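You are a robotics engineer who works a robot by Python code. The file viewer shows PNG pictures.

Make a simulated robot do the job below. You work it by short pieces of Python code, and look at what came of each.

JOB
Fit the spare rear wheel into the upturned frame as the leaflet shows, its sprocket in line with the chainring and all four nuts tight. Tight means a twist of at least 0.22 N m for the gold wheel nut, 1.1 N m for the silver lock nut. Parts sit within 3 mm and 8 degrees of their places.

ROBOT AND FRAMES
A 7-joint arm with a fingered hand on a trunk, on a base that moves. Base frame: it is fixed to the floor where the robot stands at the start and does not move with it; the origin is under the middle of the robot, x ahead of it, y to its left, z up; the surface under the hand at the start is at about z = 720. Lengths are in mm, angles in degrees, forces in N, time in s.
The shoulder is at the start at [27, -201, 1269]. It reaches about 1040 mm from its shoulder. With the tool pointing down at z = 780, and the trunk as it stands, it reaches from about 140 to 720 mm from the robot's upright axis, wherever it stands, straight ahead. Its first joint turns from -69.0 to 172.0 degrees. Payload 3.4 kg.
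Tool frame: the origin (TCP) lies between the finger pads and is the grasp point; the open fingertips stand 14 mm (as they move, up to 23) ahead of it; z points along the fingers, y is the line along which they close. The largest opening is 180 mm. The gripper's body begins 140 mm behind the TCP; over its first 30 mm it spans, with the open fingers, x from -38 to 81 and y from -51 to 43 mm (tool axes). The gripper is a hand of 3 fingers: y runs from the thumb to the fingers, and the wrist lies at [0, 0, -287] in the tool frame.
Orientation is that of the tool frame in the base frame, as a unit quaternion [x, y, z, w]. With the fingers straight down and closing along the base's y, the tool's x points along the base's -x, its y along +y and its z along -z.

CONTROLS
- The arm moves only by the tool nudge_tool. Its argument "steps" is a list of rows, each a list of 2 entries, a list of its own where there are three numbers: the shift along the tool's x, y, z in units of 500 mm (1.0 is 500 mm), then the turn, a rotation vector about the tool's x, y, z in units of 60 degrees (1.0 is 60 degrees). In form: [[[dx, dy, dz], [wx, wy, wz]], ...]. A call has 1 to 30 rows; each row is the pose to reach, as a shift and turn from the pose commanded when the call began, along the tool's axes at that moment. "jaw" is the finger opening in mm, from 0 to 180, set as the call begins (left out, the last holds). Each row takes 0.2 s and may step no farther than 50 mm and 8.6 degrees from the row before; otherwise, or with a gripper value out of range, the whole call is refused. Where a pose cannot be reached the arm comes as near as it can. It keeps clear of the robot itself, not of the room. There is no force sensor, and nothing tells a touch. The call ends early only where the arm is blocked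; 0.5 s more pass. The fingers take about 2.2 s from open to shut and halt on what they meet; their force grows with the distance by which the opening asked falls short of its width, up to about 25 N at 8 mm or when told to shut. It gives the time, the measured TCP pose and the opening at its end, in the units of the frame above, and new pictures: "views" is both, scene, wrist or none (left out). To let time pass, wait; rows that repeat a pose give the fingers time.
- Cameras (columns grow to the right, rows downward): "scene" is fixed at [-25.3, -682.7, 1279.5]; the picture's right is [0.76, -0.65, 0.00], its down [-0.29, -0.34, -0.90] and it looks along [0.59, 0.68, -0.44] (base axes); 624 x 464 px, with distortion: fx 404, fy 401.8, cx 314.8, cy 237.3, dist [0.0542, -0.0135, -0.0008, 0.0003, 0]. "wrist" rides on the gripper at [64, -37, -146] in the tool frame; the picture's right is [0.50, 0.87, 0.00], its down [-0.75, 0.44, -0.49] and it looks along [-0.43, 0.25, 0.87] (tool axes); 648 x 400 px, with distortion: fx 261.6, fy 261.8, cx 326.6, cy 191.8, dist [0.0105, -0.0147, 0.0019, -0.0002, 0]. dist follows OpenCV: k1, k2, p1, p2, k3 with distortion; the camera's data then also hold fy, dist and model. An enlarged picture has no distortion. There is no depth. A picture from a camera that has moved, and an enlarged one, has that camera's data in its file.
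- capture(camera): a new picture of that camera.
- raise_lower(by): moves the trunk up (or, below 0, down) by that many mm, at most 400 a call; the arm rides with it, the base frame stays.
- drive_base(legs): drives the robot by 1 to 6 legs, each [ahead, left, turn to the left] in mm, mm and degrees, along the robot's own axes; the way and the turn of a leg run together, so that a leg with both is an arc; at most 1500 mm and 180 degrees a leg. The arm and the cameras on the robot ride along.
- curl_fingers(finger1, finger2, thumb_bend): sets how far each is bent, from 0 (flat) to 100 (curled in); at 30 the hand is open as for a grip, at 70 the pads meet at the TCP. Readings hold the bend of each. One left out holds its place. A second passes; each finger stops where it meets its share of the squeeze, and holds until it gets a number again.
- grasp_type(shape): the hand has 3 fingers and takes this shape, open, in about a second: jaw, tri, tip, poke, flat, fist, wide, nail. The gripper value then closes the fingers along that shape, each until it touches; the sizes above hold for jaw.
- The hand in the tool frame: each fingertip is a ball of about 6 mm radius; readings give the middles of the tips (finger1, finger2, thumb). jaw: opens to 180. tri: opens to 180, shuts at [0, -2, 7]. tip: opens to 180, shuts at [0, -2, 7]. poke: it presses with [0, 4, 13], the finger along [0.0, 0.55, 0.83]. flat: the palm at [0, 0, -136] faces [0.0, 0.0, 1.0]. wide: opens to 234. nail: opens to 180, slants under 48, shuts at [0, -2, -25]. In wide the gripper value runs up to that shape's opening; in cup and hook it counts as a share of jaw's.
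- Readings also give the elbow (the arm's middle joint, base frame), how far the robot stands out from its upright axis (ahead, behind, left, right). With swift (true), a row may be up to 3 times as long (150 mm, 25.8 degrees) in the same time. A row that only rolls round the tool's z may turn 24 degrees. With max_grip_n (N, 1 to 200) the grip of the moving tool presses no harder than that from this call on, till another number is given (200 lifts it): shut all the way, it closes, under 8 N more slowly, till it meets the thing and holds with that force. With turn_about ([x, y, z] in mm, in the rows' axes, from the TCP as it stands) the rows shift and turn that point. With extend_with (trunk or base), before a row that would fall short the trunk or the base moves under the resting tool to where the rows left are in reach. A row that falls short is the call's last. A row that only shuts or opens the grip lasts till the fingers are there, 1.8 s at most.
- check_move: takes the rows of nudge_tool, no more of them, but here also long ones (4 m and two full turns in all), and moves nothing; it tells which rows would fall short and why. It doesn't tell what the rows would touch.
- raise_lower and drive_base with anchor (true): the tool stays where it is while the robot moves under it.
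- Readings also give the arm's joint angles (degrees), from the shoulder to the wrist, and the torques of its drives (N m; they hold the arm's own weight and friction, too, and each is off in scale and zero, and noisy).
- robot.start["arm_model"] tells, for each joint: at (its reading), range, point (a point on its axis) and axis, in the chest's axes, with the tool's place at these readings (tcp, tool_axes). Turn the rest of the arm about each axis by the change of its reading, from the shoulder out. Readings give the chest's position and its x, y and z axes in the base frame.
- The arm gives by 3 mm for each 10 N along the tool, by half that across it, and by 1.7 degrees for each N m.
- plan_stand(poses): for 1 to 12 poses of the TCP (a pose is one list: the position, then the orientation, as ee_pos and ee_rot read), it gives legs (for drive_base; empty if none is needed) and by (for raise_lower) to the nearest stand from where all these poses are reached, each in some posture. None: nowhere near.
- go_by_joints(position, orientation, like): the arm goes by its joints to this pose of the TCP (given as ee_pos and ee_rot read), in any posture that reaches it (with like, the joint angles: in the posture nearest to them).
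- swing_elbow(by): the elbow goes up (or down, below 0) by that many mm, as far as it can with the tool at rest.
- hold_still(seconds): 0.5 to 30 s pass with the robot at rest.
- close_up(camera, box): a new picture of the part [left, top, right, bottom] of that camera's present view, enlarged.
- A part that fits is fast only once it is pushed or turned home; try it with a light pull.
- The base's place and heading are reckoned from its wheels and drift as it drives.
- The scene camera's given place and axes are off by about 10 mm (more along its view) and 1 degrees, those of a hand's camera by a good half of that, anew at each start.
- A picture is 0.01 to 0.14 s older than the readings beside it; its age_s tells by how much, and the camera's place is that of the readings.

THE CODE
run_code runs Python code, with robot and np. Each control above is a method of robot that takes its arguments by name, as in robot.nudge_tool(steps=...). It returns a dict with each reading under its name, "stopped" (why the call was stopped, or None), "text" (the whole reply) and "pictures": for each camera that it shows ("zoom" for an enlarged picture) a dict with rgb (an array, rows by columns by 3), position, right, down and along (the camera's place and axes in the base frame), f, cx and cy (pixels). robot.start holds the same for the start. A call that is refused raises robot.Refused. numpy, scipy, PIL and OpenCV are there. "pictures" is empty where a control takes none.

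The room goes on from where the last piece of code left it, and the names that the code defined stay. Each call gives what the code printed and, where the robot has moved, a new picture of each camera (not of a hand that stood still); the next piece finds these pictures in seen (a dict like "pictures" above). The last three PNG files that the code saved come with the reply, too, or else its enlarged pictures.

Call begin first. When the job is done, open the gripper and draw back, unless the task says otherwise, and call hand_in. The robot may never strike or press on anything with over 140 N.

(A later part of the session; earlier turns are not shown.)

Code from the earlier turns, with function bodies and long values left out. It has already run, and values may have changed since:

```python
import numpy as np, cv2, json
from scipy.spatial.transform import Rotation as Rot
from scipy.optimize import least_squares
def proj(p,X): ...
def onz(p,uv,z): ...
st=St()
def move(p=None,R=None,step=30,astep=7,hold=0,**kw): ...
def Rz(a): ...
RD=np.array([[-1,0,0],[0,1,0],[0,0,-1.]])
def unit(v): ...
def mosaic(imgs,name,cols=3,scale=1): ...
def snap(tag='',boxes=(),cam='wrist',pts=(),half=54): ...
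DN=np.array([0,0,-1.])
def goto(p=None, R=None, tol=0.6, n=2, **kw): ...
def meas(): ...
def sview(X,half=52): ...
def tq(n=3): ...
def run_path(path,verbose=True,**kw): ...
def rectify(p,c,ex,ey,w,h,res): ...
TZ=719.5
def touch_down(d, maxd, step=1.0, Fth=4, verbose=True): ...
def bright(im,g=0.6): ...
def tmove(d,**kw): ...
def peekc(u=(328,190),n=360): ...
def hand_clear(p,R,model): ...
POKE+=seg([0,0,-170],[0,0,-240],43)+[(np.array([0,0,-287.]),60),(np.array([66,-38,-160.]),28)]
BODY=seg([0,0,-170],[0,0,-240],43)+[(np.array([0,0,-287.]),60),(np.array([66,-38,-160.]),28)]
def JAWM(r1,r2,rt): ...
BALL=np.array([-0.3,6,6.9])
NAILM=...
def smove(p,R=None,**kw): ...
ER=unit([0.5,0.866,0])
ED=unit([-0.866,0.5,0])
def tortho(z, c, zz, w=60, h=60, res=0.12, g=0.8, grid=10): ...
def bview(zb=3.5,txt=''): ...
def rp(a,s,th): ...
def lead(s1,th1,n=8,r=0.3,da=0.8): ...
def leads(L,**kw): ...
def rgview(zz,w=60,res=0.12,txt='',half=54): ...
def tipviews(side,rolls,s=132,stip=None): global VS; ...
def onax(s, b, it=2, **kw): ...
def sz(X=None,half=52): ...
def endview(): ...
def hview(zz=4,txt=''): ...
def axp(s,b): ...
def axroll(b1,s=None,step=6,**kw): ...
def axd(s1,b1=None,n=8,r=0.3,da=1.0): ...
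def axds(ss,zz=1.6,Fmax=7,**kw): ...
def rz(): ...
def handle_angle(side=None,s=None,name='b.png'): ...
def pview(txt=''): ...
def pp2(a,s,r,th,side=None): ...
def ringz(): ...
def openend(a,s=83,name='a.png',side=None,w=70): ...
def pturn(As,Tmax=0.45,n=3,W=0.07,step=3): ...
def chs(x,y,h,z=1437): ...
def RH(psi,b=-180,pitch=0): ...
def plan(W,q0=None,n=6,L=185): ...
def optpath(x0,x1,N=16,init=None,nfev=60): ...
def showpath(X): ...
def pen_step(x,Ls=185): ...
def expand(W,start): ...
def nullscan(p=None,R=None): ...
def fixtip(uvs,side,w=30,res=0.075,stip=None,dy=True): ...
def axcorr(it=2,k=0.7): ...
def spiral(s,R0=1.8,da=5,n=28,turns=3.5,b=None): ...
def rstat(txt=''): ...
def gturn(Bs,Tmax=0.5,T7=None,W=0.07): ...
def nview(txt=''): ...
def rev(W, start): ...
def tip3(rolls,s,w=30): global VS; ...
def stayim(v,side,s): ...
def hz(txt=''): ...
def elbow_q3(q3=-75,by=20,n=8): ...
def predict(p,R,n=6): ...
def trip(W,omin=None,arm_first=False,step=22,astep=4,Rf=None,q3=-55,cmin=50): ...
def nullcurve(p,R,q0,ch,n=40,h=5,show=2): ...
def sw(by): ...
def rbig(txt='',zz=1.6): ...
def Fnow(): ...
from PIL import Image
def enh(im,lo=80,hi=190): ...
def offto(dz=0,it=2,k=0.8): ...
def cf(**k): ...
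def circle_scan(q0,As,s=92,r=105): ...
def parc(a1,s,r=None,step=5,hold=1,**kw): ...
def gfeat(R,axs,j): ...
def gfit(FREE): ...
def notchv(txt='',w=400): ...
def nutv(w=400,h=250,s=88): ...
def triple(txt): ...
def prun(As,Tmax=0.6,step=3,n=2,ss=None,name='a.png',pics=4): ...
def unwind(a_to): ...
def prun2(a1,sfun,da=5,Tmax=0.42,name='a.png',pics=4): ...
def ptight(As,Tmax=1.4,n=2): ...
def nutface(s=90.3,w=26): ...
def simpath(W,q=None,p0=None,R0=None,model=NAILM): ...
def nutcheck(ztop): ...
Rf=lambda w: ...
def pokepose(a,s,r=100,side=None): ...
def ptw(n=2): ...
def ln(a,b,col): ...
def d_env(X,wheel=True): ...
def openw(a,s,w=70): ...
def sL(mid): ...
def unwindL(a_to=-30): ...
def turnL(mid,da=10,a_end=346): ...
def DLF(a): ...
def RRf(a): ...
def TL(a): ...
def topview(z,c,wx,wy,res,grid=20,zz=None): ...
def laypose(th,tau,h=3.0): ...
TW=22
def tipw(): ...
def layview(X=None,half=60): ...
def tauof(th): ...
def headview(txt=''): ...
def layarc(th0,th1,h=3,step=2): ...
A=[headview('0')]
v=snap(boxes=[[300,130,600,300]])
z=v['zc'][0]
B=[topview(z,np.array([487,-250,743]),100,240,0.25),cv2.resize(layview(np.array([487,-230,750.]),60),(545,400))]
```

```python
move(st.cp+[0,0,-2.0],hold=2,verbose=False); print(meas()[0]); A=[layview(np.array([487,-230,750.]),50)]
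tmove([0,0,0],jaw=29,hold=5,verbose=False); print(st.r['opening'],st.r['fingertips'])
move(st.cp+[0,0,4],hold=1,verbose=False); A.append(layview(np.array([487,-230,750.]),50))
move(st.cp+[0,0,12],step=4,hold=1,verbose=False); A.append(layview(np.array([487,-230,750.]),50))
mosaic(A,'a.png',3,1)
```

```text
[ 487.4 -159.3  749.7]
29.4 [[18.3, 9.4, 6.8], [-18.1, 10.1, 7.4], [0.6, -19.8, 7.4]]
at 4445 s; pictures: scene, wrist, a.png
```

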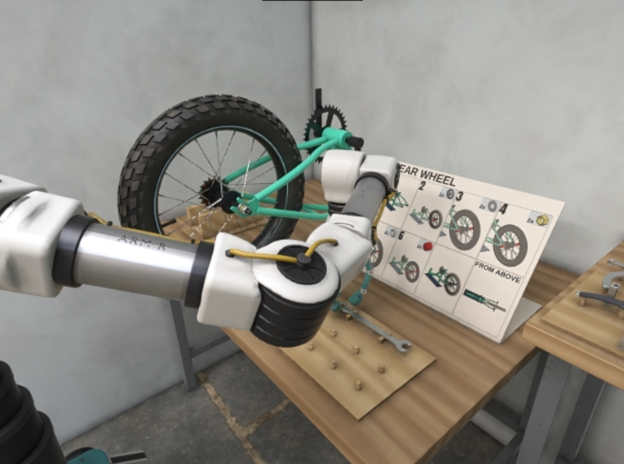

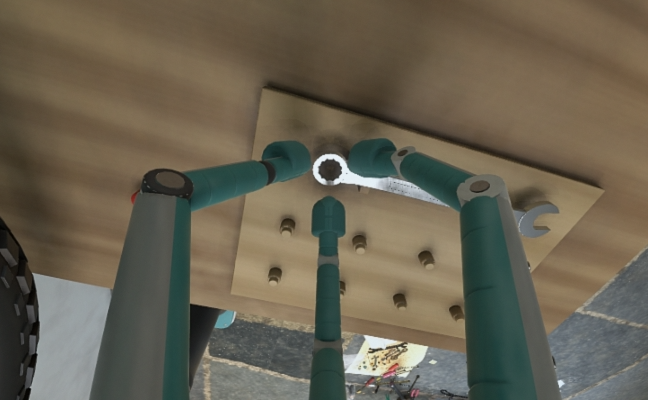

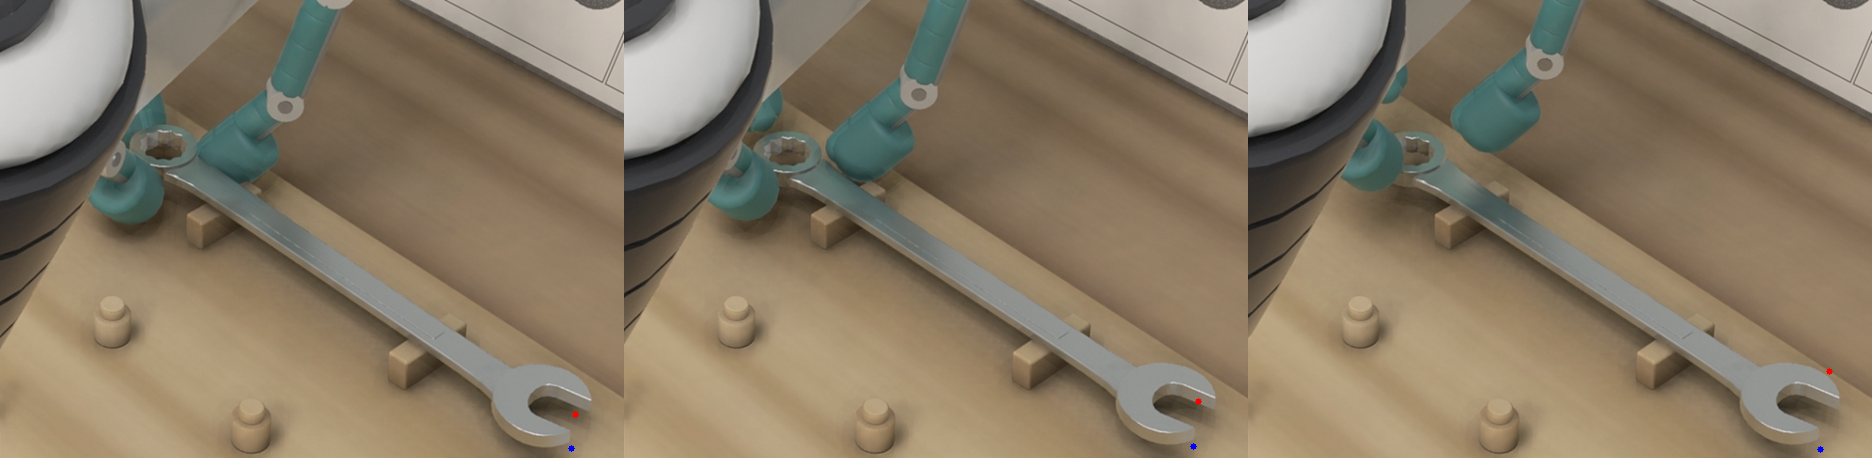

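```python
move(st.cp+[0,-20,70],step=15,hold=1,verbose=False)
v=snap(pts=[[415,-20,726],[368,-39,726]],half=40)
A=[topview(v['c'],np.array([420,-80,TZ]),320,320,0.5)]
z=sview(np.array([392,-30,726.]),39); A.append(cv2.resize(z['rgb'],(860,640)))
Image.fromarray(np.hstack(A)).save('a.png')
print(BALL); print(BODY, POKE, NAILM)
print(ER,ED)
```

```text
[-0.3  6.   6.9]
[(array([   0.,    0., -170.]), 43), (array([   0.,    0., -184.]), 43), (array([   0.,    0., -198.]), 43), (array([   0.,    0., -212.]), 43), (array([   0.,    0., -226.]), 43), (array([   0.,    0., -240.]), 43), (array([   0.,    0., -287.]), 60), (array([  66.,  -38., -160.]), 28)] [(array([0., 2., 2.]), 11), (array([ 0., -3., -3.]), 11), (array([ 0., -8., -8.]), 11), (array([ 0., -7., -6.]), 7), (array([  0., -17., -19.]), 7), (array([  0., -17., -19.]), 8), (array([  0. , -23.6, -27.4]), 8), (array([  0. , -30.2, -35.8]), 8), (array([  0. , -36.8, -44.2]), 8), (array([  0. , -43.4, -52.6]), 8), (array([  0., -50., -61.]), 8), (array([  0., -50., -61.]), 11), (array([  0., -46., -76.]), 11), (array([  0., -42., -91.]), 11), (array([   0.,  -38., -106.]), 11), (array([   0.,  -34., -121.]), 11), (array([   0.,  -30., -136.]), 11), (array([-16.,   9., -42.]), 11), (array([-28.,  16., -42.]), 11), (array([-28.,  16., -42.]), 8), (array([-37.8,  21.7, -42. ]), 8), (array([-47.5,  27.4, -42. ]), 8), (array([-47.5,  27.4, -42. ]), 9), (array([-53.2,  30.7, -50.2]), 9), (array([-58.9,  34. , -58.4]), 9), (array([-64.6,  37.4, -66.6]), 9), (array([-70.3,  40.7, -74.8]), 9), (array([-76.,  44., -83.]), 9), (array([-76.,  44., -83.]), 11), (array([-66. ,  38.2, -93.6]), 11), (array([ -56. ,   32.4, -104.2]), 11), (array([ -46. ,   26.6, -114.8]), 11), (array([ -36. ,   20.8, -125.4]), 11), (array([ -26.,   15.,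 -136.]), 11), (array([ 16.,   9., -42.]), 11), (array([ 28.,  16., -42.]), 11), (array([ 28.,  16., -42.]), 8), (array([ 37.8,  21.7, -42. ]), 8), (array([ 47.5,  27.4, -42. ]), 8), (array([ 47.5,  27.4, -42. ]), 9), (array([ 53.2,  30.7, -50.2]), 9), (array([ 58.9,  34. , -58.4]), 9), (array([ 64.6,  37.4, -66.6]), 9), (array([ 70.3,  40.7, -74.8]), 9), (array([ 76.,  44., -83.]), 9), (array([ 76.,  44., -83.]), 11), (array([ 66. ,  38.2, -93.6]), 11), (array([  56. ,   32.4, -104.2]), 11), (array([  46. ,   26.6, -114.8]), 11), (array([  36. ,   20.8, -125.4]), 11), (array([  26.,   15., -136.]), 11), (array([   0.,    0., -170.]), 43), (array([   0.,    0., -184.]), 43), (array([   0.,    0., -198.]), 43), (array([   0.,    0., -212.]), 43), (array([   0.,    0., -226.]), 43), (array([   0.,    0., -240.]), 43), (array([   0.,    0., -287.]), 60), (array([  66.,  -38., -160.]), 28)] [(array([  0., -26., -25.]), 7), (array([  0. , -38. , -31.5]), 11), (array([  0., -50., -38.]), 8), (array([  0., -50., -38.]), 8), (array([  0. , -56. , -45.6]), 8), (array([  0. , -62. , -53.2]), 8), (array([  0. , -68. , -60.8]), 8), (array([  0. , -74. , -68.4]), 8), (array([  0., -80., -76.]), 8), (array([  0., -80., -76.]), 11), (array([  0., -70., -88.]), 11), (array([   0.,  -60., -100.]), 11), (array([   0.,  -50., -112.]), 11), (array([   0.,  -40., -124.]), 11), (array([   0.,  -30., -136.]), 11), (array([ 22.5,  13. , -25. ]), 7), (array([ 32.9,  19. , -31.5]), 11), (array([ 43.3,  25. , -38. ]), 8), (array([ 43.3,  25. , -38. ]), 8), (array([ 48.5,  28. , -45.6]), 8), (array([ 53.7,  31. , -53.2]), 8), (array([ 58.9,  34. , -60.8]), 8), (array([ 64.1,  37. , -68.4]), 8), (array([ 69.3,  40. , -76. ]), 8), (array([ 69.3,  40. , -76. ]), 11), (array([ 60.6,  35. , -88. ]), 11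), (array([  52.,   30., -100.]), 11), (array([  43.3,   25. , -112. ]), 11), (array([  34.6,   20. , -124. ]), 11), (array([  26.,   15., -136.]), 11), (array([-22.5,  13. , -25. ]), 7), (array([-32.9,  19. , -31.5]), 11), (array([-43.3,  25. , -38. ]), 8), (array([-43.3,  25. , -38. ]), 8), (array([-48.5,  28. , -45.6]), 8), (array([-53.7,  31. , -53.2]), 8), (array([-58.9,  34. , -60.8]), 8), (array([-64.1,  37. , -68.4]), 8), (array([-69.3,  40. , -76. ]), 8), (array([-69.3,  40. , -76. ]), 11), (array([-60.6,  35. , -88. ]), 11), (array([ -52.,   30., -100.]), 11), (array([ -43.3,   25. , -112. ]), 11), (array([ -34.6,   20. , -124. ]), 11), (array([ -26.,   15., -136.]), 11), (array([   0.,    0., -170.]), 43), (array([   0.,    0., -184.]), 43), (array([   0.,    0., -198.]), 43), (array([   0.,    0., -212.]), 43), (array([   0.,    0., -226.]), 43), (array([   0.,    0., -240.]), 43), (array([   0.,    0., -287.]), 60), (array([  66.,  -38., -160.]), 28)]
[0.5 0.9 0. ] [-0.9  0.5  0. ]
at 4447 s; pictures: scene, wrist, a.png
```

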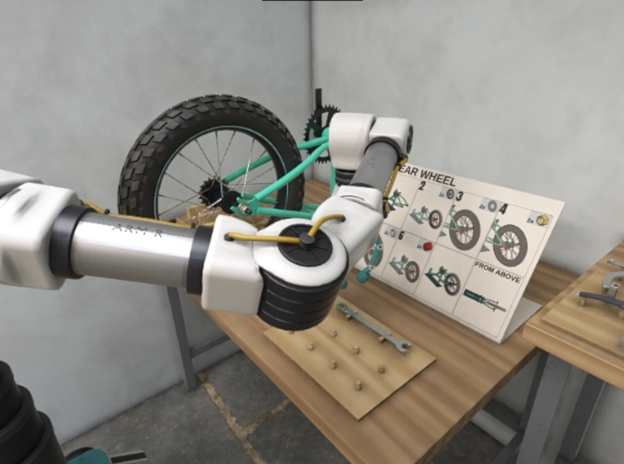

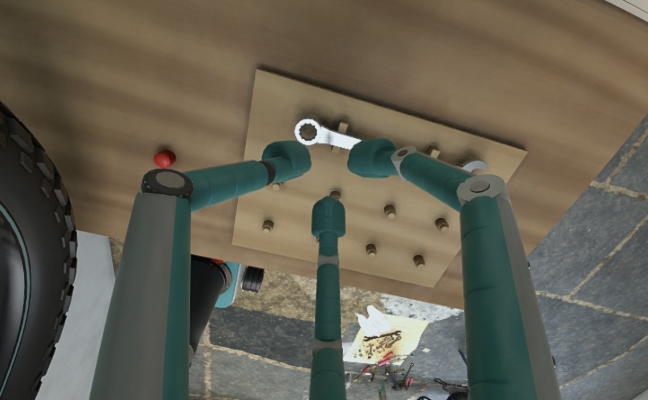

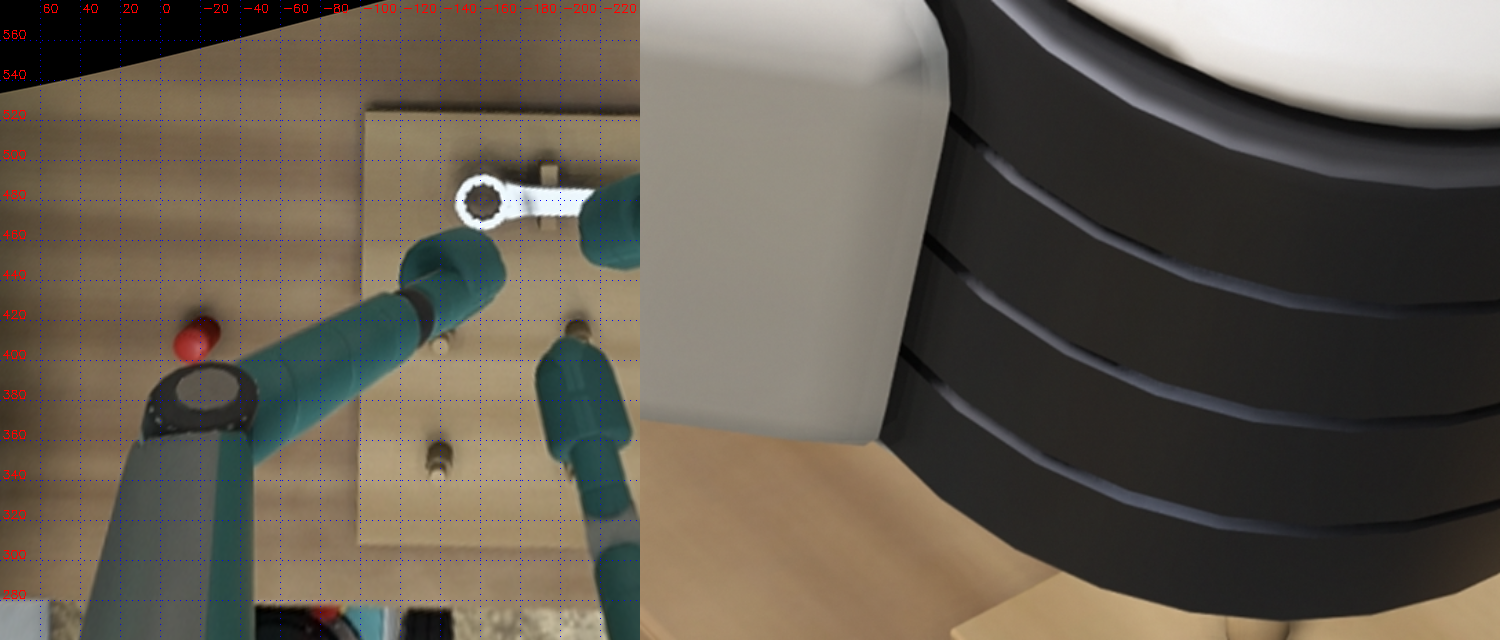

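```python
def Rtilt(b,tilt,az=-90):
    # hand pointing down, wrist leaning toward azimuth az
    a=np.radians(az); k=np.array([-np.sin(a),np.cos(a),0])
    return Rot.from_rotvec(k*np.radians(tilt)).as_matrix()@Rz(-b)@RD
M=JAWM(26,26,26)
for xy,b,t,az in (([415,-20],-130,18,-80),([368,-39],-140,18,-65),([368,-39],-120,19,-90)):
    R=Rtilt(b,t,az); print(xy,b,t,az,'z',R[:,2].round(2))
    X=np.r_[xy,TZ+10.5]-R@[0,0,7]
    q=simpath([([440,-170,830],R),(X+[0,-40,45],R),(X+[0,0,40],R),(X,R)],model=M)
```

```text
[415, -20] -130 18 -80 z [-0.1  0.3 -0.9]
[ 440 -170  830] [ 66.  47. -49.  80. -96.  98. -16.] e0.0 113 (4, 'frame') {'tire': 152, 'table': 88, 'axle': 133, 'stays': 106, 'stand': 497}
[415. -62. 782.] [  62.   40.  -53.   87. -101.   93.   -4.] e0.0 41 (4, 'frame') {'tire': 74, 'table': 39, 'axle': 55, 'stays': 59, 'stand': 394}
[415. -22. 777.] [  63.   36.  -54.   87. -103.   93.   -0.] e0.0 1 (4, 'frame') {'tire': 34, 'table': 34, 'axle': 32, 'stays': 22, 'stand': 354}
[415. -22. 737.] [  60.   35.  -55.   85. -105.   89.   -2.] e0.0 1 (4, 'frame') {'tire': 33, 'table': -6, 'axle': 35, 'stays': 23, 'stand': 351}
[368, -39] -140 18 -65 z [-0.1  0.3 -0.9]
[ 440 -170  830] [ 69.  44. -51.  75. -96. 103. -27.] e0.0 113 (4, 'frame') {'tire': 152, 'table': 88, 'axle': 140, 'stays': 106, 'stand': 497}
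[369. -81. 782.] [ 61.  44. -53.  92. -98.  96. -11.] e0.0 56 (4, 'frame') {'tire': 90, 'table': 39, 'axle': 49, 'stays': 76, 'stand': 410}
[369. -41. 777.] [  61.   39.  -54.   92. -100.   96.   -8.] e0.0 16 (4, 'frame') {'tire': 50, 'table': 34, 'axle': 17, 'stays': 37, 'stand': 369}
[369. -41. 737.] [  58.   39.  -56.   91. -102.   92.  -10.] e0.0 16 (4, 'frame') {'tire': 43, 'table': -6, 'axle': 21, 'stays': 39, 'stand': 366}
[368, -39] -120 19 -90 z [-0.   0.3 -0.9]
[ 440 -170  830] [ 64.  49. -47.  83. -96.  95.  -6.] e0.0 112 (4, 'frame') {'tire': 152, 'table': 87, 'axle': 126, 'stays': 106, 'stand': 497}
[368. -81. 782.] [  56.   48.  -50.  100. -100.   89.    9.] e0.0 63 (4, 'frame') {'tire': 99, 'table': 39, 'axle': 51, 'stays': 85, 'stand': 417}
[368. -41. 777.] [  57.   44.  -51.  100. -102.   89.   14.] e0.0 23 (4, 'frame') {'tire': 59, 'table': 34, 'axle': 15, 'stays': 46, 'stand': 377}
[368. -41. 737.] [  54.   44.  -53.   98. -105.   86.   11.] e0.0 23 (4, 'frame') {'tire': 60, 'table': -6, 'axle': 18, 'stays': 48, 'stand': 374}
at 4447 s; pictures: none, as the robot has not moved
```

```python
R=Rtilt(-125,21,-85)
smove([440,-170,830],R,jaw=44,verbose=False)
smove([415,-75,785],R,verbose=False,hold=2)
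v=snap(pts=[[415,-20,726],[368,-39,726]],half=34); v1=v
def elev(z,X,w=36,res=0.06):
    d=X-np.array(z['position']); d[2]=0; d=unit(d); e=np.cross(d,[0,0,1])
    im=bright(rectify(z,X,e,[0,0,-1],w,w,res),0.7).copy()
    for k in range(-15,16,5):
        i=int((k+w/2)/res); im[i,::6]=(255,255,0); im[::6,i]=(255,255,0)
    return im
zs=sview(np.array([392,-30,726.]),26)
mosaic([bright(z['rgb'],0.7) for z in v['zc']],'a.png',2,1)
mosaic([elev(zs,np.array([415,-20,TZ+5])),elev(zs,np.array([368,-39,TZ+5]))],'b.png',2,1)
```

```text
clear 153 (4, 'leaf') elbow [ 135. -419. 1015.]
  clear 58 (4, 'frame') elbow [ 145. -389.  982.]
at 4450 s; pictures: scene, wrist, a.png, b.png
```

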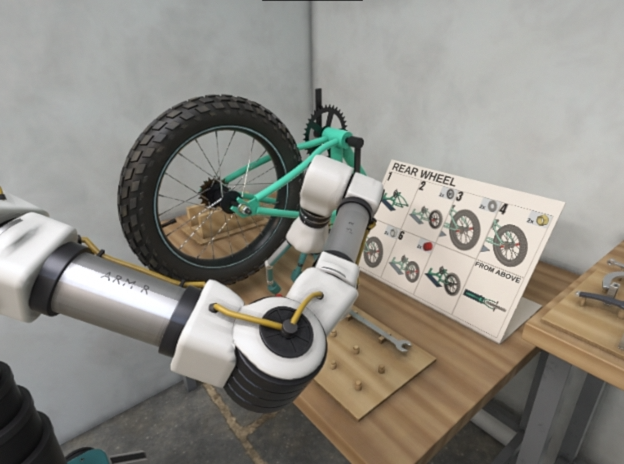

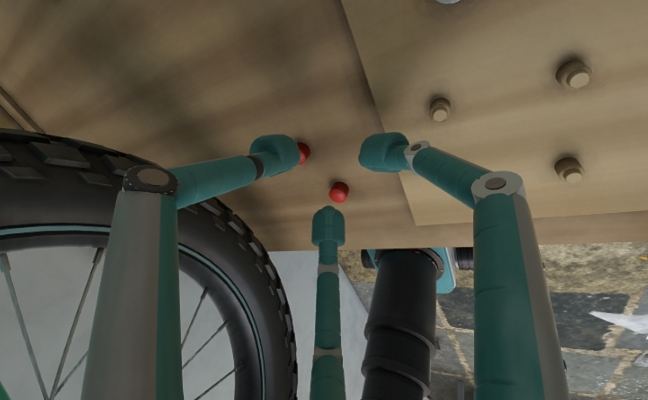

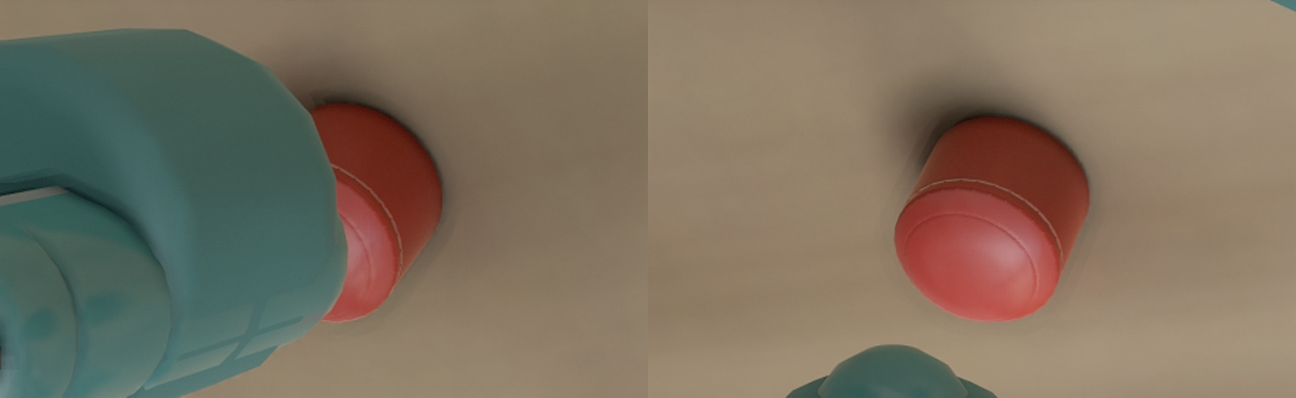

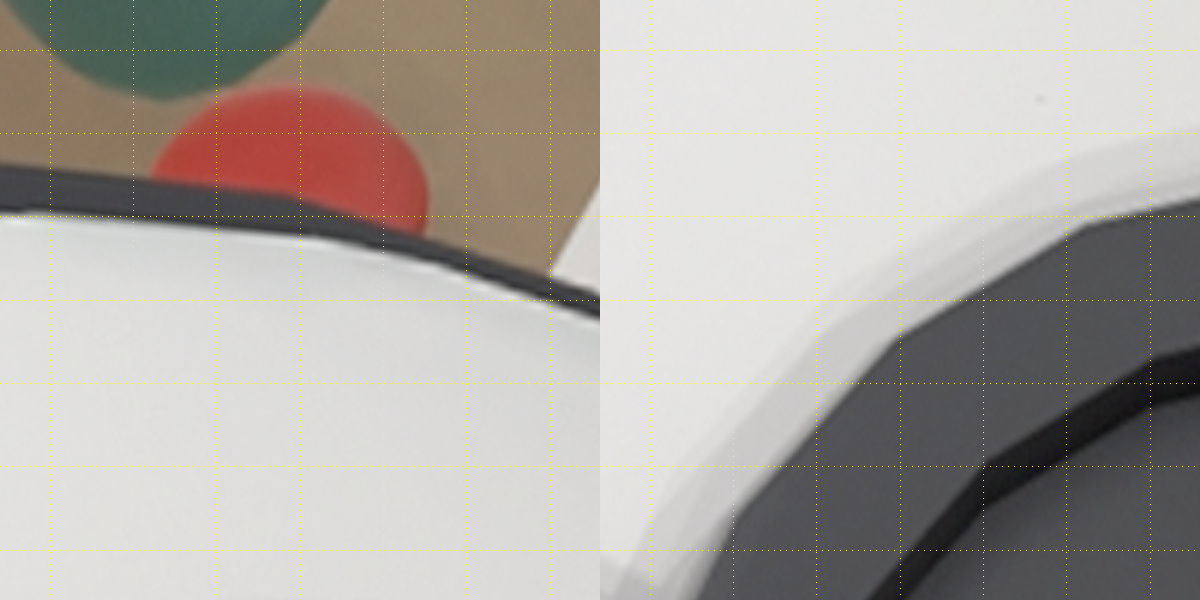

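```python
def drawcap(z,X,r=8,hs=(0,11),ax=(0,0,1),im=None):
    im=bright(z['rgb'],0.7).copy() if im is None else im; ax=unit(ax); e1=unit(np.cross(ax,[0.3,0.5,0.2])); e2=np.cross(ax,e1)
    for h in hs:
        for t in np.linspace(0,2*np.pi,40,endpoint=False):
            u=proj(z,np.array(X)+ax*h+r*(e1*np.cos(t)+e2*np.sin(t))); cv2.circle(im,(int(u[0]*16),int(u[1]*16)),20,(0,255,255),-1,cv2.LINE_AA,4)
    return im
z=v1['zc'][1]
base=[(960,119),(990,115),(1020,120),(1050,135),(1075,158),(1087,182)]; seam=[(915,192),(935,182),(960,179),(990,184),(1020,199),(1045,222),(1060,248)]
def fcap(x):
    r=[np.linalg.norm(onz(z,(u-648,w),TZ)[:2]-x[:2])-x[2] for u,w in base]+[np.linalg.norm(onz(z,(u-648,w),TZ+x[3])[:2]-x[:2])-x[2] for u,w in seam]
    r+=[np.linalg.norm(onz(z,(u-648,w),TZ+x[3]+1)[:2]-x[:2])-x[2] for u,w in ((895,232),(1055,283))]
    return r
s=least_squares(fcap,[368,-39,8,11]); print(s.x,np.round(s.fun,2))
mosaic([drawcap(v1['zc'][0],[415,-20,TZ],s.x[2],(0,s.x[3])),drawcap(z,[s.x[0],s.x[1],TZ],s.x[2],(0,s.x[3],s.x[3]+2))],'a.png',2,1)
```

```text
[364.5 -39.9   8.5  10.7] [ 0.2  0.  -0.1 -0.1 -0.   0.1  0.   0.  -0.  -0.  -0.1 -0.1  0.2 -0.1 -0. ]
at 4450 s; pictures: a.png
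```

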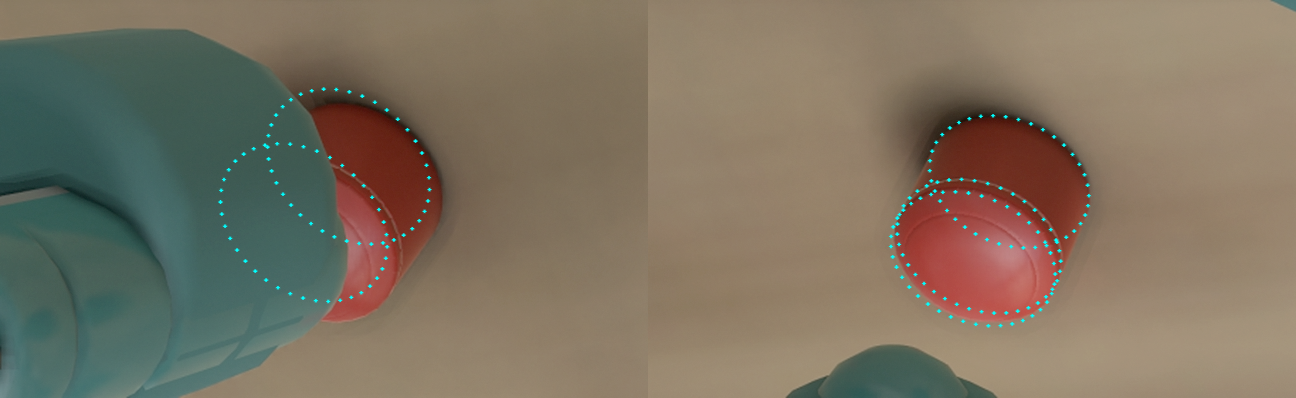

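```python
CA=np.array([413.6,-21.3]); CB=np.array([364.5,-39.9]); CR=8.4
R=Rtilt(-122,20,-88)
def cappose(xy,R,h): return np.r_[xy,TZ+h]-R@[0,0,7]
tmove([0,0,0],jaw=36,hold=2,verbose=False)
smove(cappose(CA+[0,-25],R,42),R,verbose=False,step=12,hold=1); T0=tq(2)
goto(cappose(CA,R,34),R,step=6); print((tq(2)-T0).round(1),hand_clear(st.p,st.R,JAWM(24,24,24)))
v=snap(pts=[np.r_[CA,726]],half=40)
A=[drawcap(v['zc'][0],np.r_[CA,TZ],CR,(0,10.7)),cv2.resize(sz(np.array([420,-60,930.]),75),(535,398))]
Image.fromarray(np.hstack(A)).save('a.png'); print([ (st.p+st.R@t).round(1) for t in st.r['fingertips']])
```

```text
clear 30 (4, 'frame') elbow [ 153. -374.  971.]
t=4456 p [414.9 -24.5 761. ] err [ 1.2 -1.9  3. ] werr [-0.11, 0.02, 0.3] open 36.9 q [  59.5   37.6  -52.6   90.1 -103.7   89.     7.1]
[ 0.3 -0.8 -0.  -0.   0.   0.  -0. ] {'tire': 45, 'table': 18, 'axle': 35, 'stays': 33, 'stand': 358}
[array([416. , -44.9, 745.6]), array([393.4, -12.5, 758.1]), array([435.6, -10.8, 758. ])]
at 4456 s; pictures: scene, wrist, a.png
```

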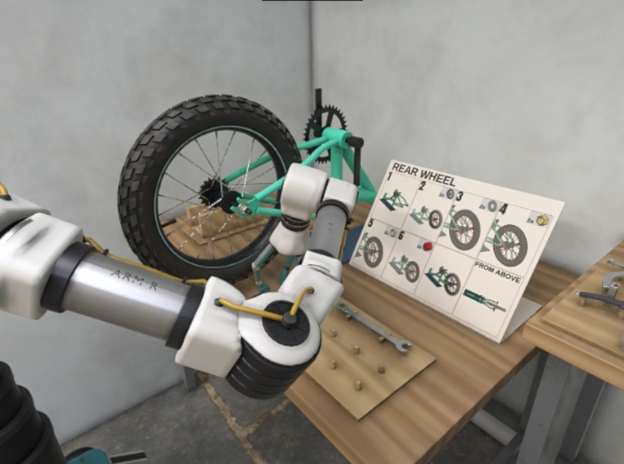

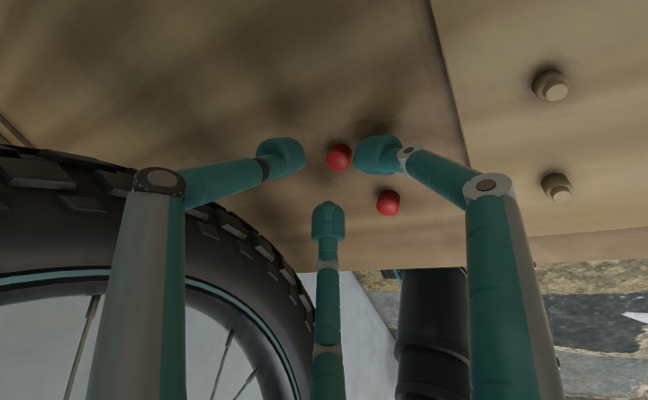

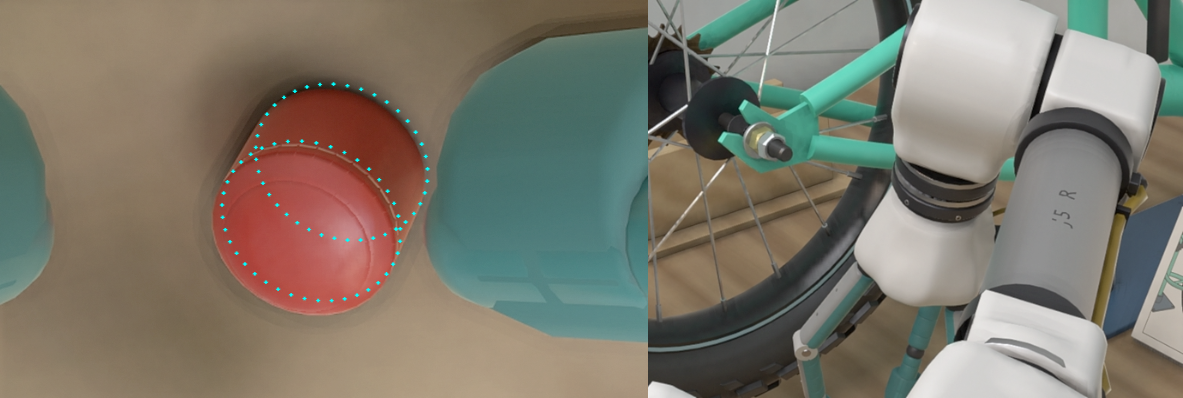

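```python
def capgrab(xy,R,tilt):
    sn=np.sin(np.radians(tilt)); A=[]
    goto(cappose(xy,R,24),R,step=6); goto(cappose(xy,R,6.8+24.5*sn),R,step=4); A.append(peekc((328,175),398))
    tmove([0,0,0],jaw=24,hold=4,verbose=False)
    goto(cappose(xy,R,6.0+18*sn),R,step=4,n=1); A.append(peekc((328,175),398)); print([round(float((st.p+st.R@t)[2]-TZ),1) for t in st.r['fingertips']])
    tmove([0,0,0],jaw=0,max_grip_n=4,hold=8,verbose=False); A.append(peekc((328,175),398)); print(st.r['opening'],st.r['fingertips'])
    return A
R=Rtilt(-122,17.5,-88); CA=CA+[-0.2,0.4]
A=capgrab(CA,R,17.5); print(hand_clear(st.p,st.R,JAWM(15,15,15)))
move(st.cp+[0,0,8],step=4,hold=2,verbose=False); A.append(peekc((328,175),398)); print(st.r['opening'])
mosaic(A,'a.png',4,1)
```

```text
t=4458 p [414.4 -24.2 750.3] err [ 0.3 -2.5  1.1] werr [-0.06, 0.0, 0.26] open 36.9 q [  60.    36.7  -54.    90.  -105.8   89.5    8.2]
t=4460 p [412.9 -23.7 740.3] err [ 0.4 -2.5  2.5] werr [-0.02, -0.17, 0.39] open 37.3 q [  59.3   36.8  -54.4   89.9 -106.4   88.5    7.9]
t=4464 p [413.8 -21.8 739.6] err [-0.6  0.2  4.9] werr [0.04, -0.05, 0.25] open 23.2 q [  59.4   36.5  -54.4   89.5 -106.4   88.6    7.8]
[8.6, 16.2, 15.5]
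14.7 [[11.0, 6.1, 7.1], [-12.9, 7.9, 6.7], [-0.1, -11.7, 7.4]]
{'tire': 45, 'table': -1, 'axle': 33, 'stays': 32, 'stand': 361}
14.6
at 4467 s; pictures: scene, wrist, a.png
```

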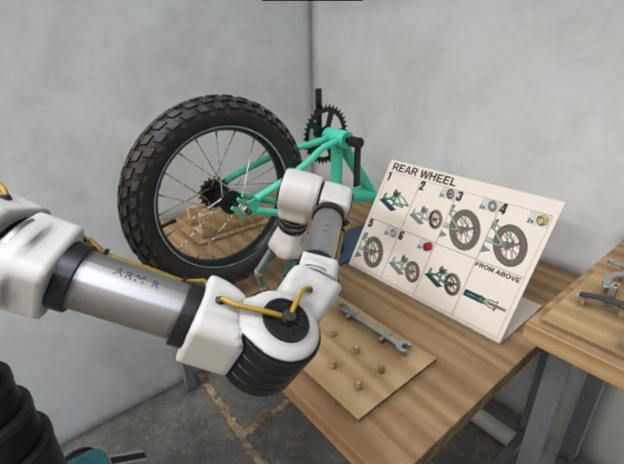

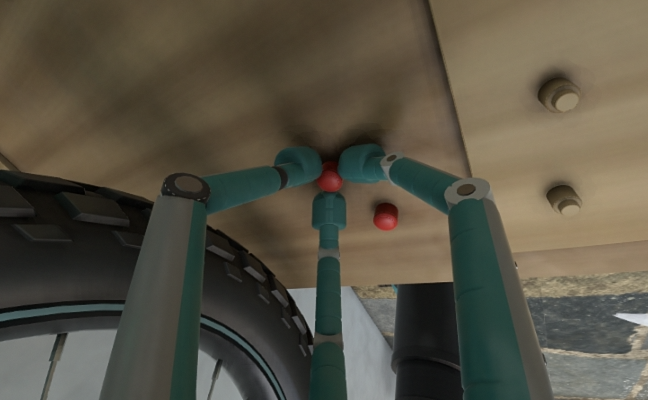

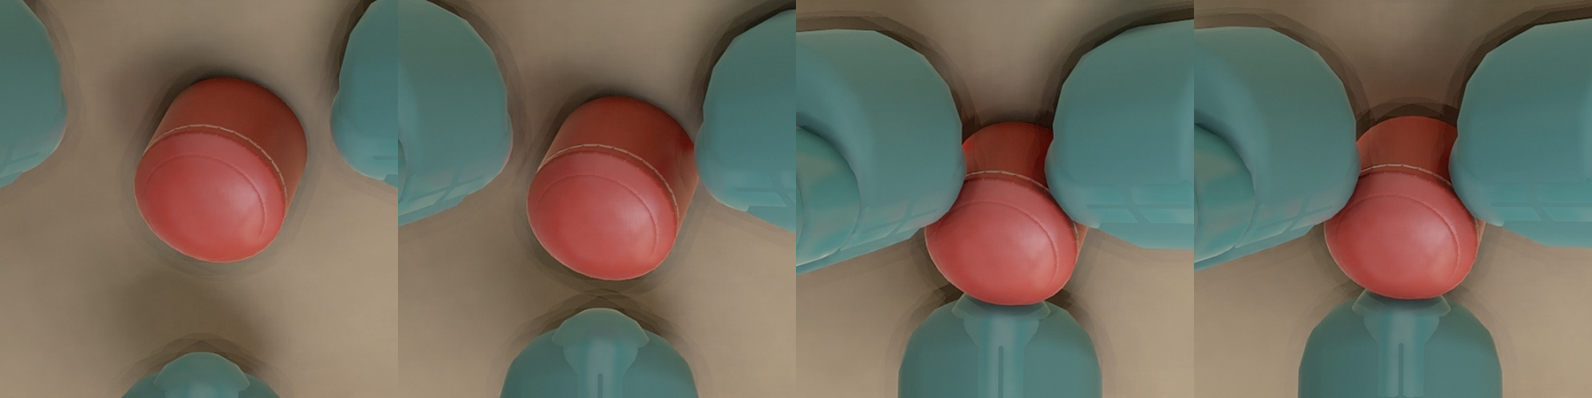

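```python
zc=st.p[2]
move(st.cp+[0,-10,26],step=8,hold=2,verbose=False); A=[peekc((328,175),398)]; print(st.r['opening'])
R=st.cR.copy()
q=simpath([([500,-65,778],R),([575,-120,778],R),([582,-190,778],R),([582,-190,740],R),([582,-290,778],R)],model=JAWM(14,14,14))
mosaic(A,'a.png',1,1)
```

```text
14.6
[500 -65 778] [  67.   33.  -53.   71. -104.   92.   -5.] e0.0 13 (4, 'frame') {'tire': 55, 'table': 31, 'axle': 40, 'stays': 35, 'stand': 375}
[ 575 -120  778] [  74.   27.  -53.   46. -105.   91.  -22.] e0.0 18 (4, 'leaf') {'tire': 95, 'table': 39, 'axle': 128, 'stays': 69, 'stand': 411}
[ 582 -190  778] [  76.   30.  -52.   39. -105.   92.  -31.] e0.0 11 (4, 'leaf') {'tire': 154, 'table': 39, 'axle': 211, 'stays': 121, 'stand': 469}
[ 582 -190  740] [  74.   28.  -52.   36. -105.   89.  -33.] e0.0 11 (4, 'leaf') {'tire': 216, 'table': 1, 'axle': 249, 'stays': 181, 'stand': 528}
[ 582 -290  778] [  80.   31.  -52.   24. -105.   93.  -46.] e0.0 11 (4, 'leaf') {'tire': 228, 'table': 5, 'axle': 267, 'stays': 199, 'stand': 537}
at 4468 s; pictures: scene, wrist, a.png
```

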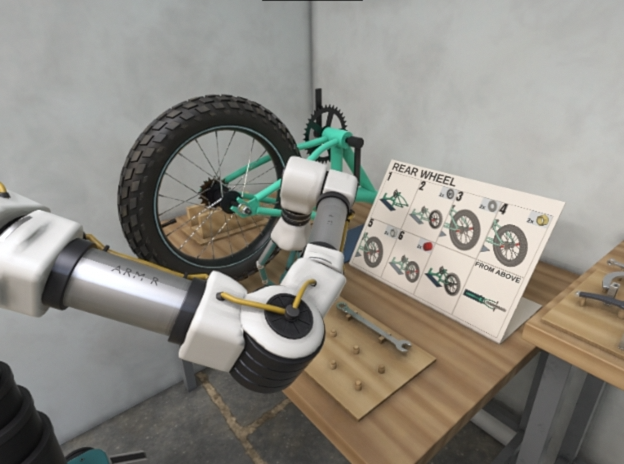

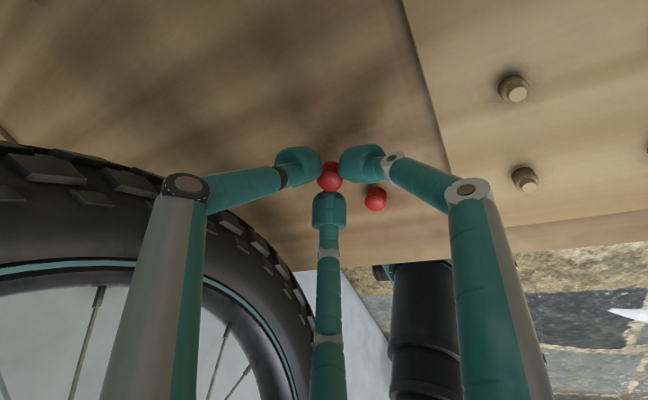

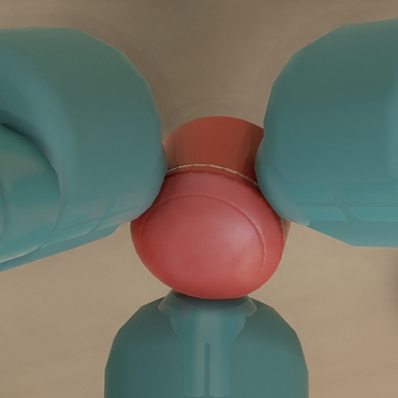

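```python
def capset(xy,R,zc,zs=TZ):
    goto(np.r_[xy,zc+(zs-TZ)+8],R,step=8); touch_down(DN,11,1.0,3); a=peekc((328,175),398)
    tmove([0,0,0],jaw=22,hold=4,verbose=False); move(st.cp+[0,0,5],hold=1,verbose=False); tmove([0,0,0],jaw=32,hold=3,verbose=False)
    move(st.cp+[0,0,25],step=8,hold=2,verbose=False); return [a,peekc((328,175),398)]
smove([450,-100,785],R,step=15,verbose=False); smove([565,-200,785],R,step=15,verbose=False)
A=capset([565,-202],R,zc); mosaic(A,'a.png',2,1)
```

```text
clear 76 (4, 'frame') elbow [ 162. -381.  993.]
  clear 30 (4, 'leaf') elbow [ 212. -339. 1032.]
t=4476 p [ 565.3 -202.9  752.4] err [-0.2 -0.6  1.1] werr [0.05, -0.07, 0.35] open 14.0 q [  72.5   33.3  -52.8   44.9 -103.2   90.4  -29.4]
[(-748.5, 0.8), (-749.5, 0.1), (-748.3, -0.2), (-745.5, 0.9), (-745.3, 0.0), (-744.9, 0.6), (-744.7, 0.8), (-743.1, 0.6), (-743.0, 0.1), (-740.1, -0.0), (-739.1, 0.4)]
at 4489 s; pictures: scene, wrist, a.png
```

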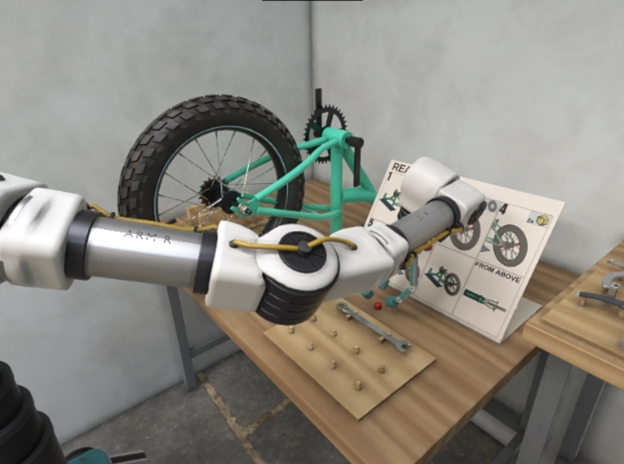

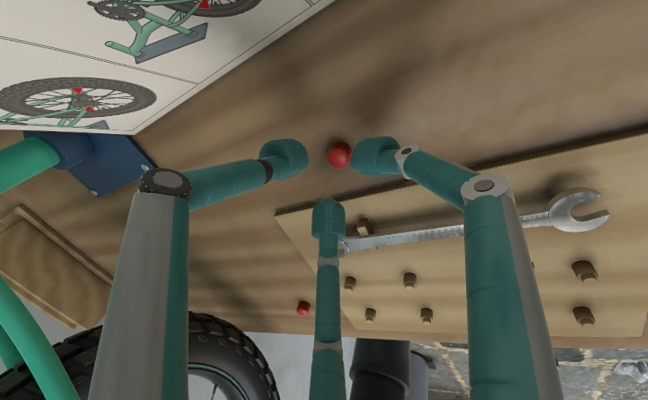

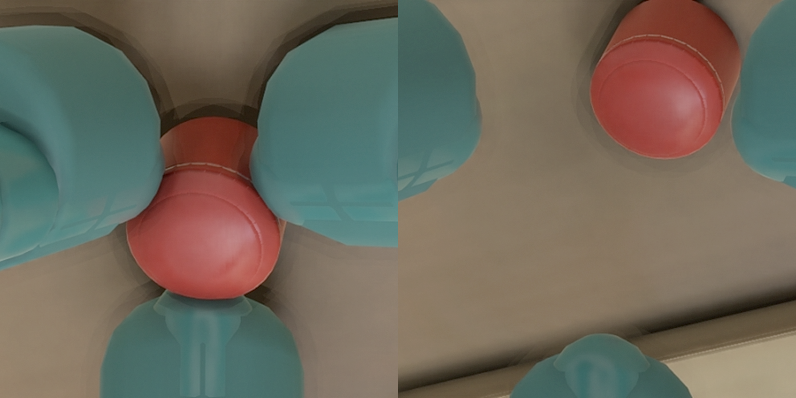

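```python
R=Rtilt(-130,19,-78)
q=simpath([([450,-130,790],R),(cappose(CB+[3,-30],R,40),R),(cappose(CB,R,32),R),(cappose(CB,R,12),R)],model=JAWM(24,24,24))
smove([450,-130,790],R,step=20,verbose=False,jaw=36)
smove(cappose(CB+[3,-30],R,40),R,verbose=False,step=12,hold=1); T0=tq(2)
goto(cappose(CB,R,32),R,step=6); print((tq(2)-T0).round(1),hand_clear(st.p,st.R,JAWM(24,24,24)))
v=snap(pts=[np.r_[CB,726]],half=40)
A=[drawcap(v['zc'][0],np.r_[CB,TZ],CR,(0,10.7)),cv2.resize(sz(np.array([400,-60,930.]),75),(535,398))]
Image.fromarray(np.hstack(A)).save('a.png')
```

```text
[ 450 -130  790] [ 65.  43. -52.  78. -97.  95. -15.] e0.0 35 (4, 'leaf') {'tire': 141, 'table': 29, 'axle': 128, 'stays': 108, 'stand': 464}
[368. -72. 766.] [ 58.  46. -53.  96. -99.  90.  -1.] e0.0 53 (4, 'frame') {'tire': 87, 'table': 24, 'axle': 48, 'stays': 77, 'stand': 404}
[365. -42. 758.] [  58.   43.  -54.   97. -101.   90.    2.] e0.0 23 (4, 'frame') {'tire': 58, 'table': 16, 'axle': 23, 'stays': 50, 'stand': 373}
[365. -42. 738.] [  56.   43.  -55.   96. -102.   88.    1.] e0.0 23 (4, 'frame') {'tire': 55, 'table': -4, 'axle': 26, 'stays': 53, 'stand': 372}
  clear 107 (4, 'frame') elbow [ 161. -388.  999.]
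  clear 50 (4, 'frame') elbow [ 128. -401.  974.]
t=4497 p [365.8 -42.4 758.1] err [ 0.1 -1.1  0.3] werr [-0.04, -0.12, 0.18] open 35.8 q [  56.9   42.2  -52.6   97.3 -101.7   90.8    2.3]
[ 0.8 -1.2 -0.3 -0.  -0.1 -0.  -0. ] {'tire': 58, 'table': 16, 'axle': 23, 'stays': 50, 'stand': 374}
at 4497 s; pictures: scene, wrist, a.png
```

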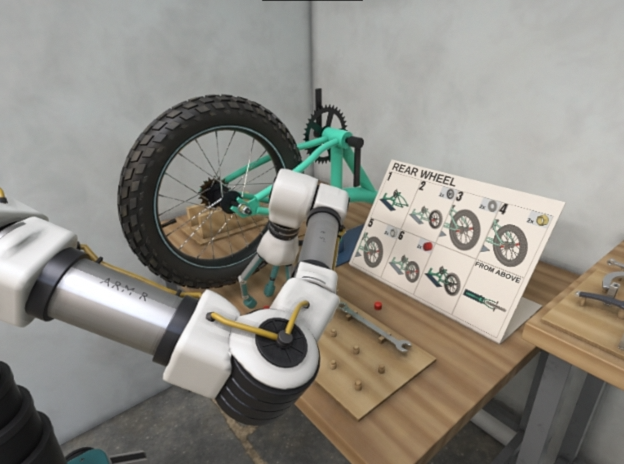

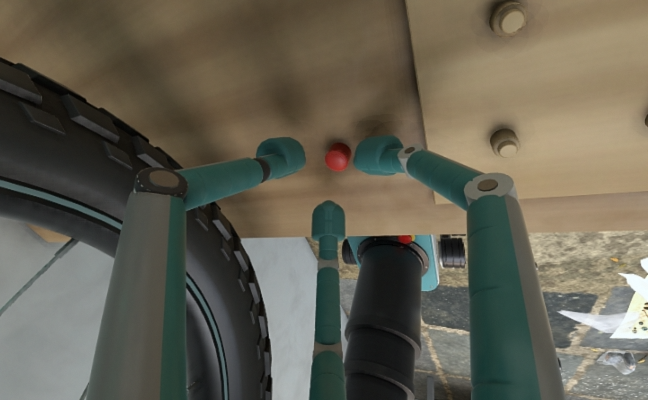

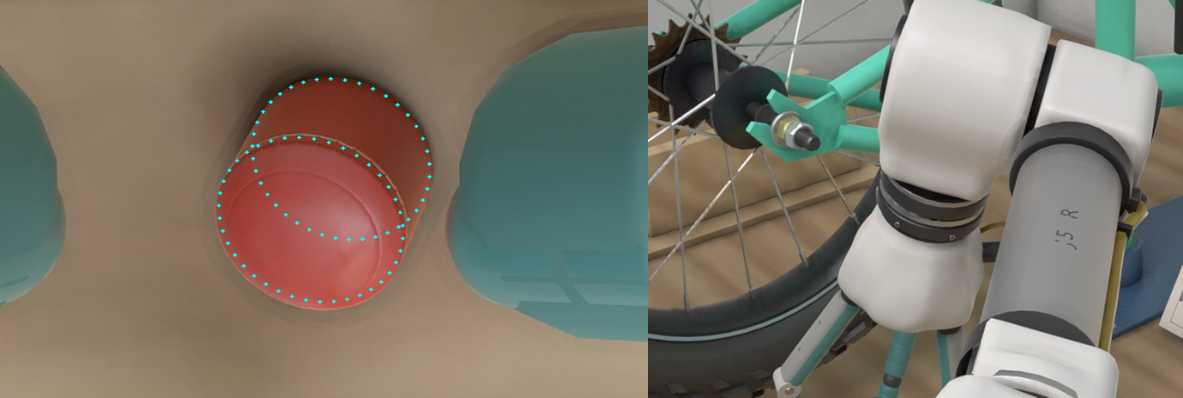

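```python
R=Rtilt(-130,17.5,-78)
A=capgrab(CB,R,17.5); print(hand_clear(st.p,st.R,JAWM(15,15,15))); zc=st.p[2]; print(zc)
move(st.cp+[0,0,8],step=4,hold=2,verbose=False); move(st.cp+[2,-12,16],step=8,hold=2,verbose=False); A.append(peekc((328,175),398)); print(st.r['opening'])
mosaic(A,'a.png',4,1)
```

```text
t=4500 p [366.4 -42.1 749.6] err [ 1.1 -0.1  0.8] werr [0.23, -0.13, 0.02] open 35.8 q [  57.    41.6  -53.4   97.  -103.1   90.8    2.7]
t=4502 p [364.8 -42.5 741.4] err [-0.3 -2.7  4.8] werr [-0.08, -0.28, 0.31] open 35.0 q [  56.4   41.6  -53.8   96.8 -103.8   90.     2.4]
t=4506 p [365.2 -42.9 739.4] err [-0.8 -1.9  4.7] werr [0.02, -0.05, 0.19] open 23.1 q [  56.3   41.5  -53.9   96.2 -103.6   90.     1.9]
[8.5, 16.0, 15.6]
16.7 [[10.8, 7.1, 5.8], [-11.5, 6.4, 6.8], [-0.9, -13.3, 7.2]]
{'tire': 59, 'table': -2, 'axle': 27, 'stays': 54, 'stand': 380}
737.1915416156947
16.7
at 4510 s; pictures: scene, wrist, a.png
```

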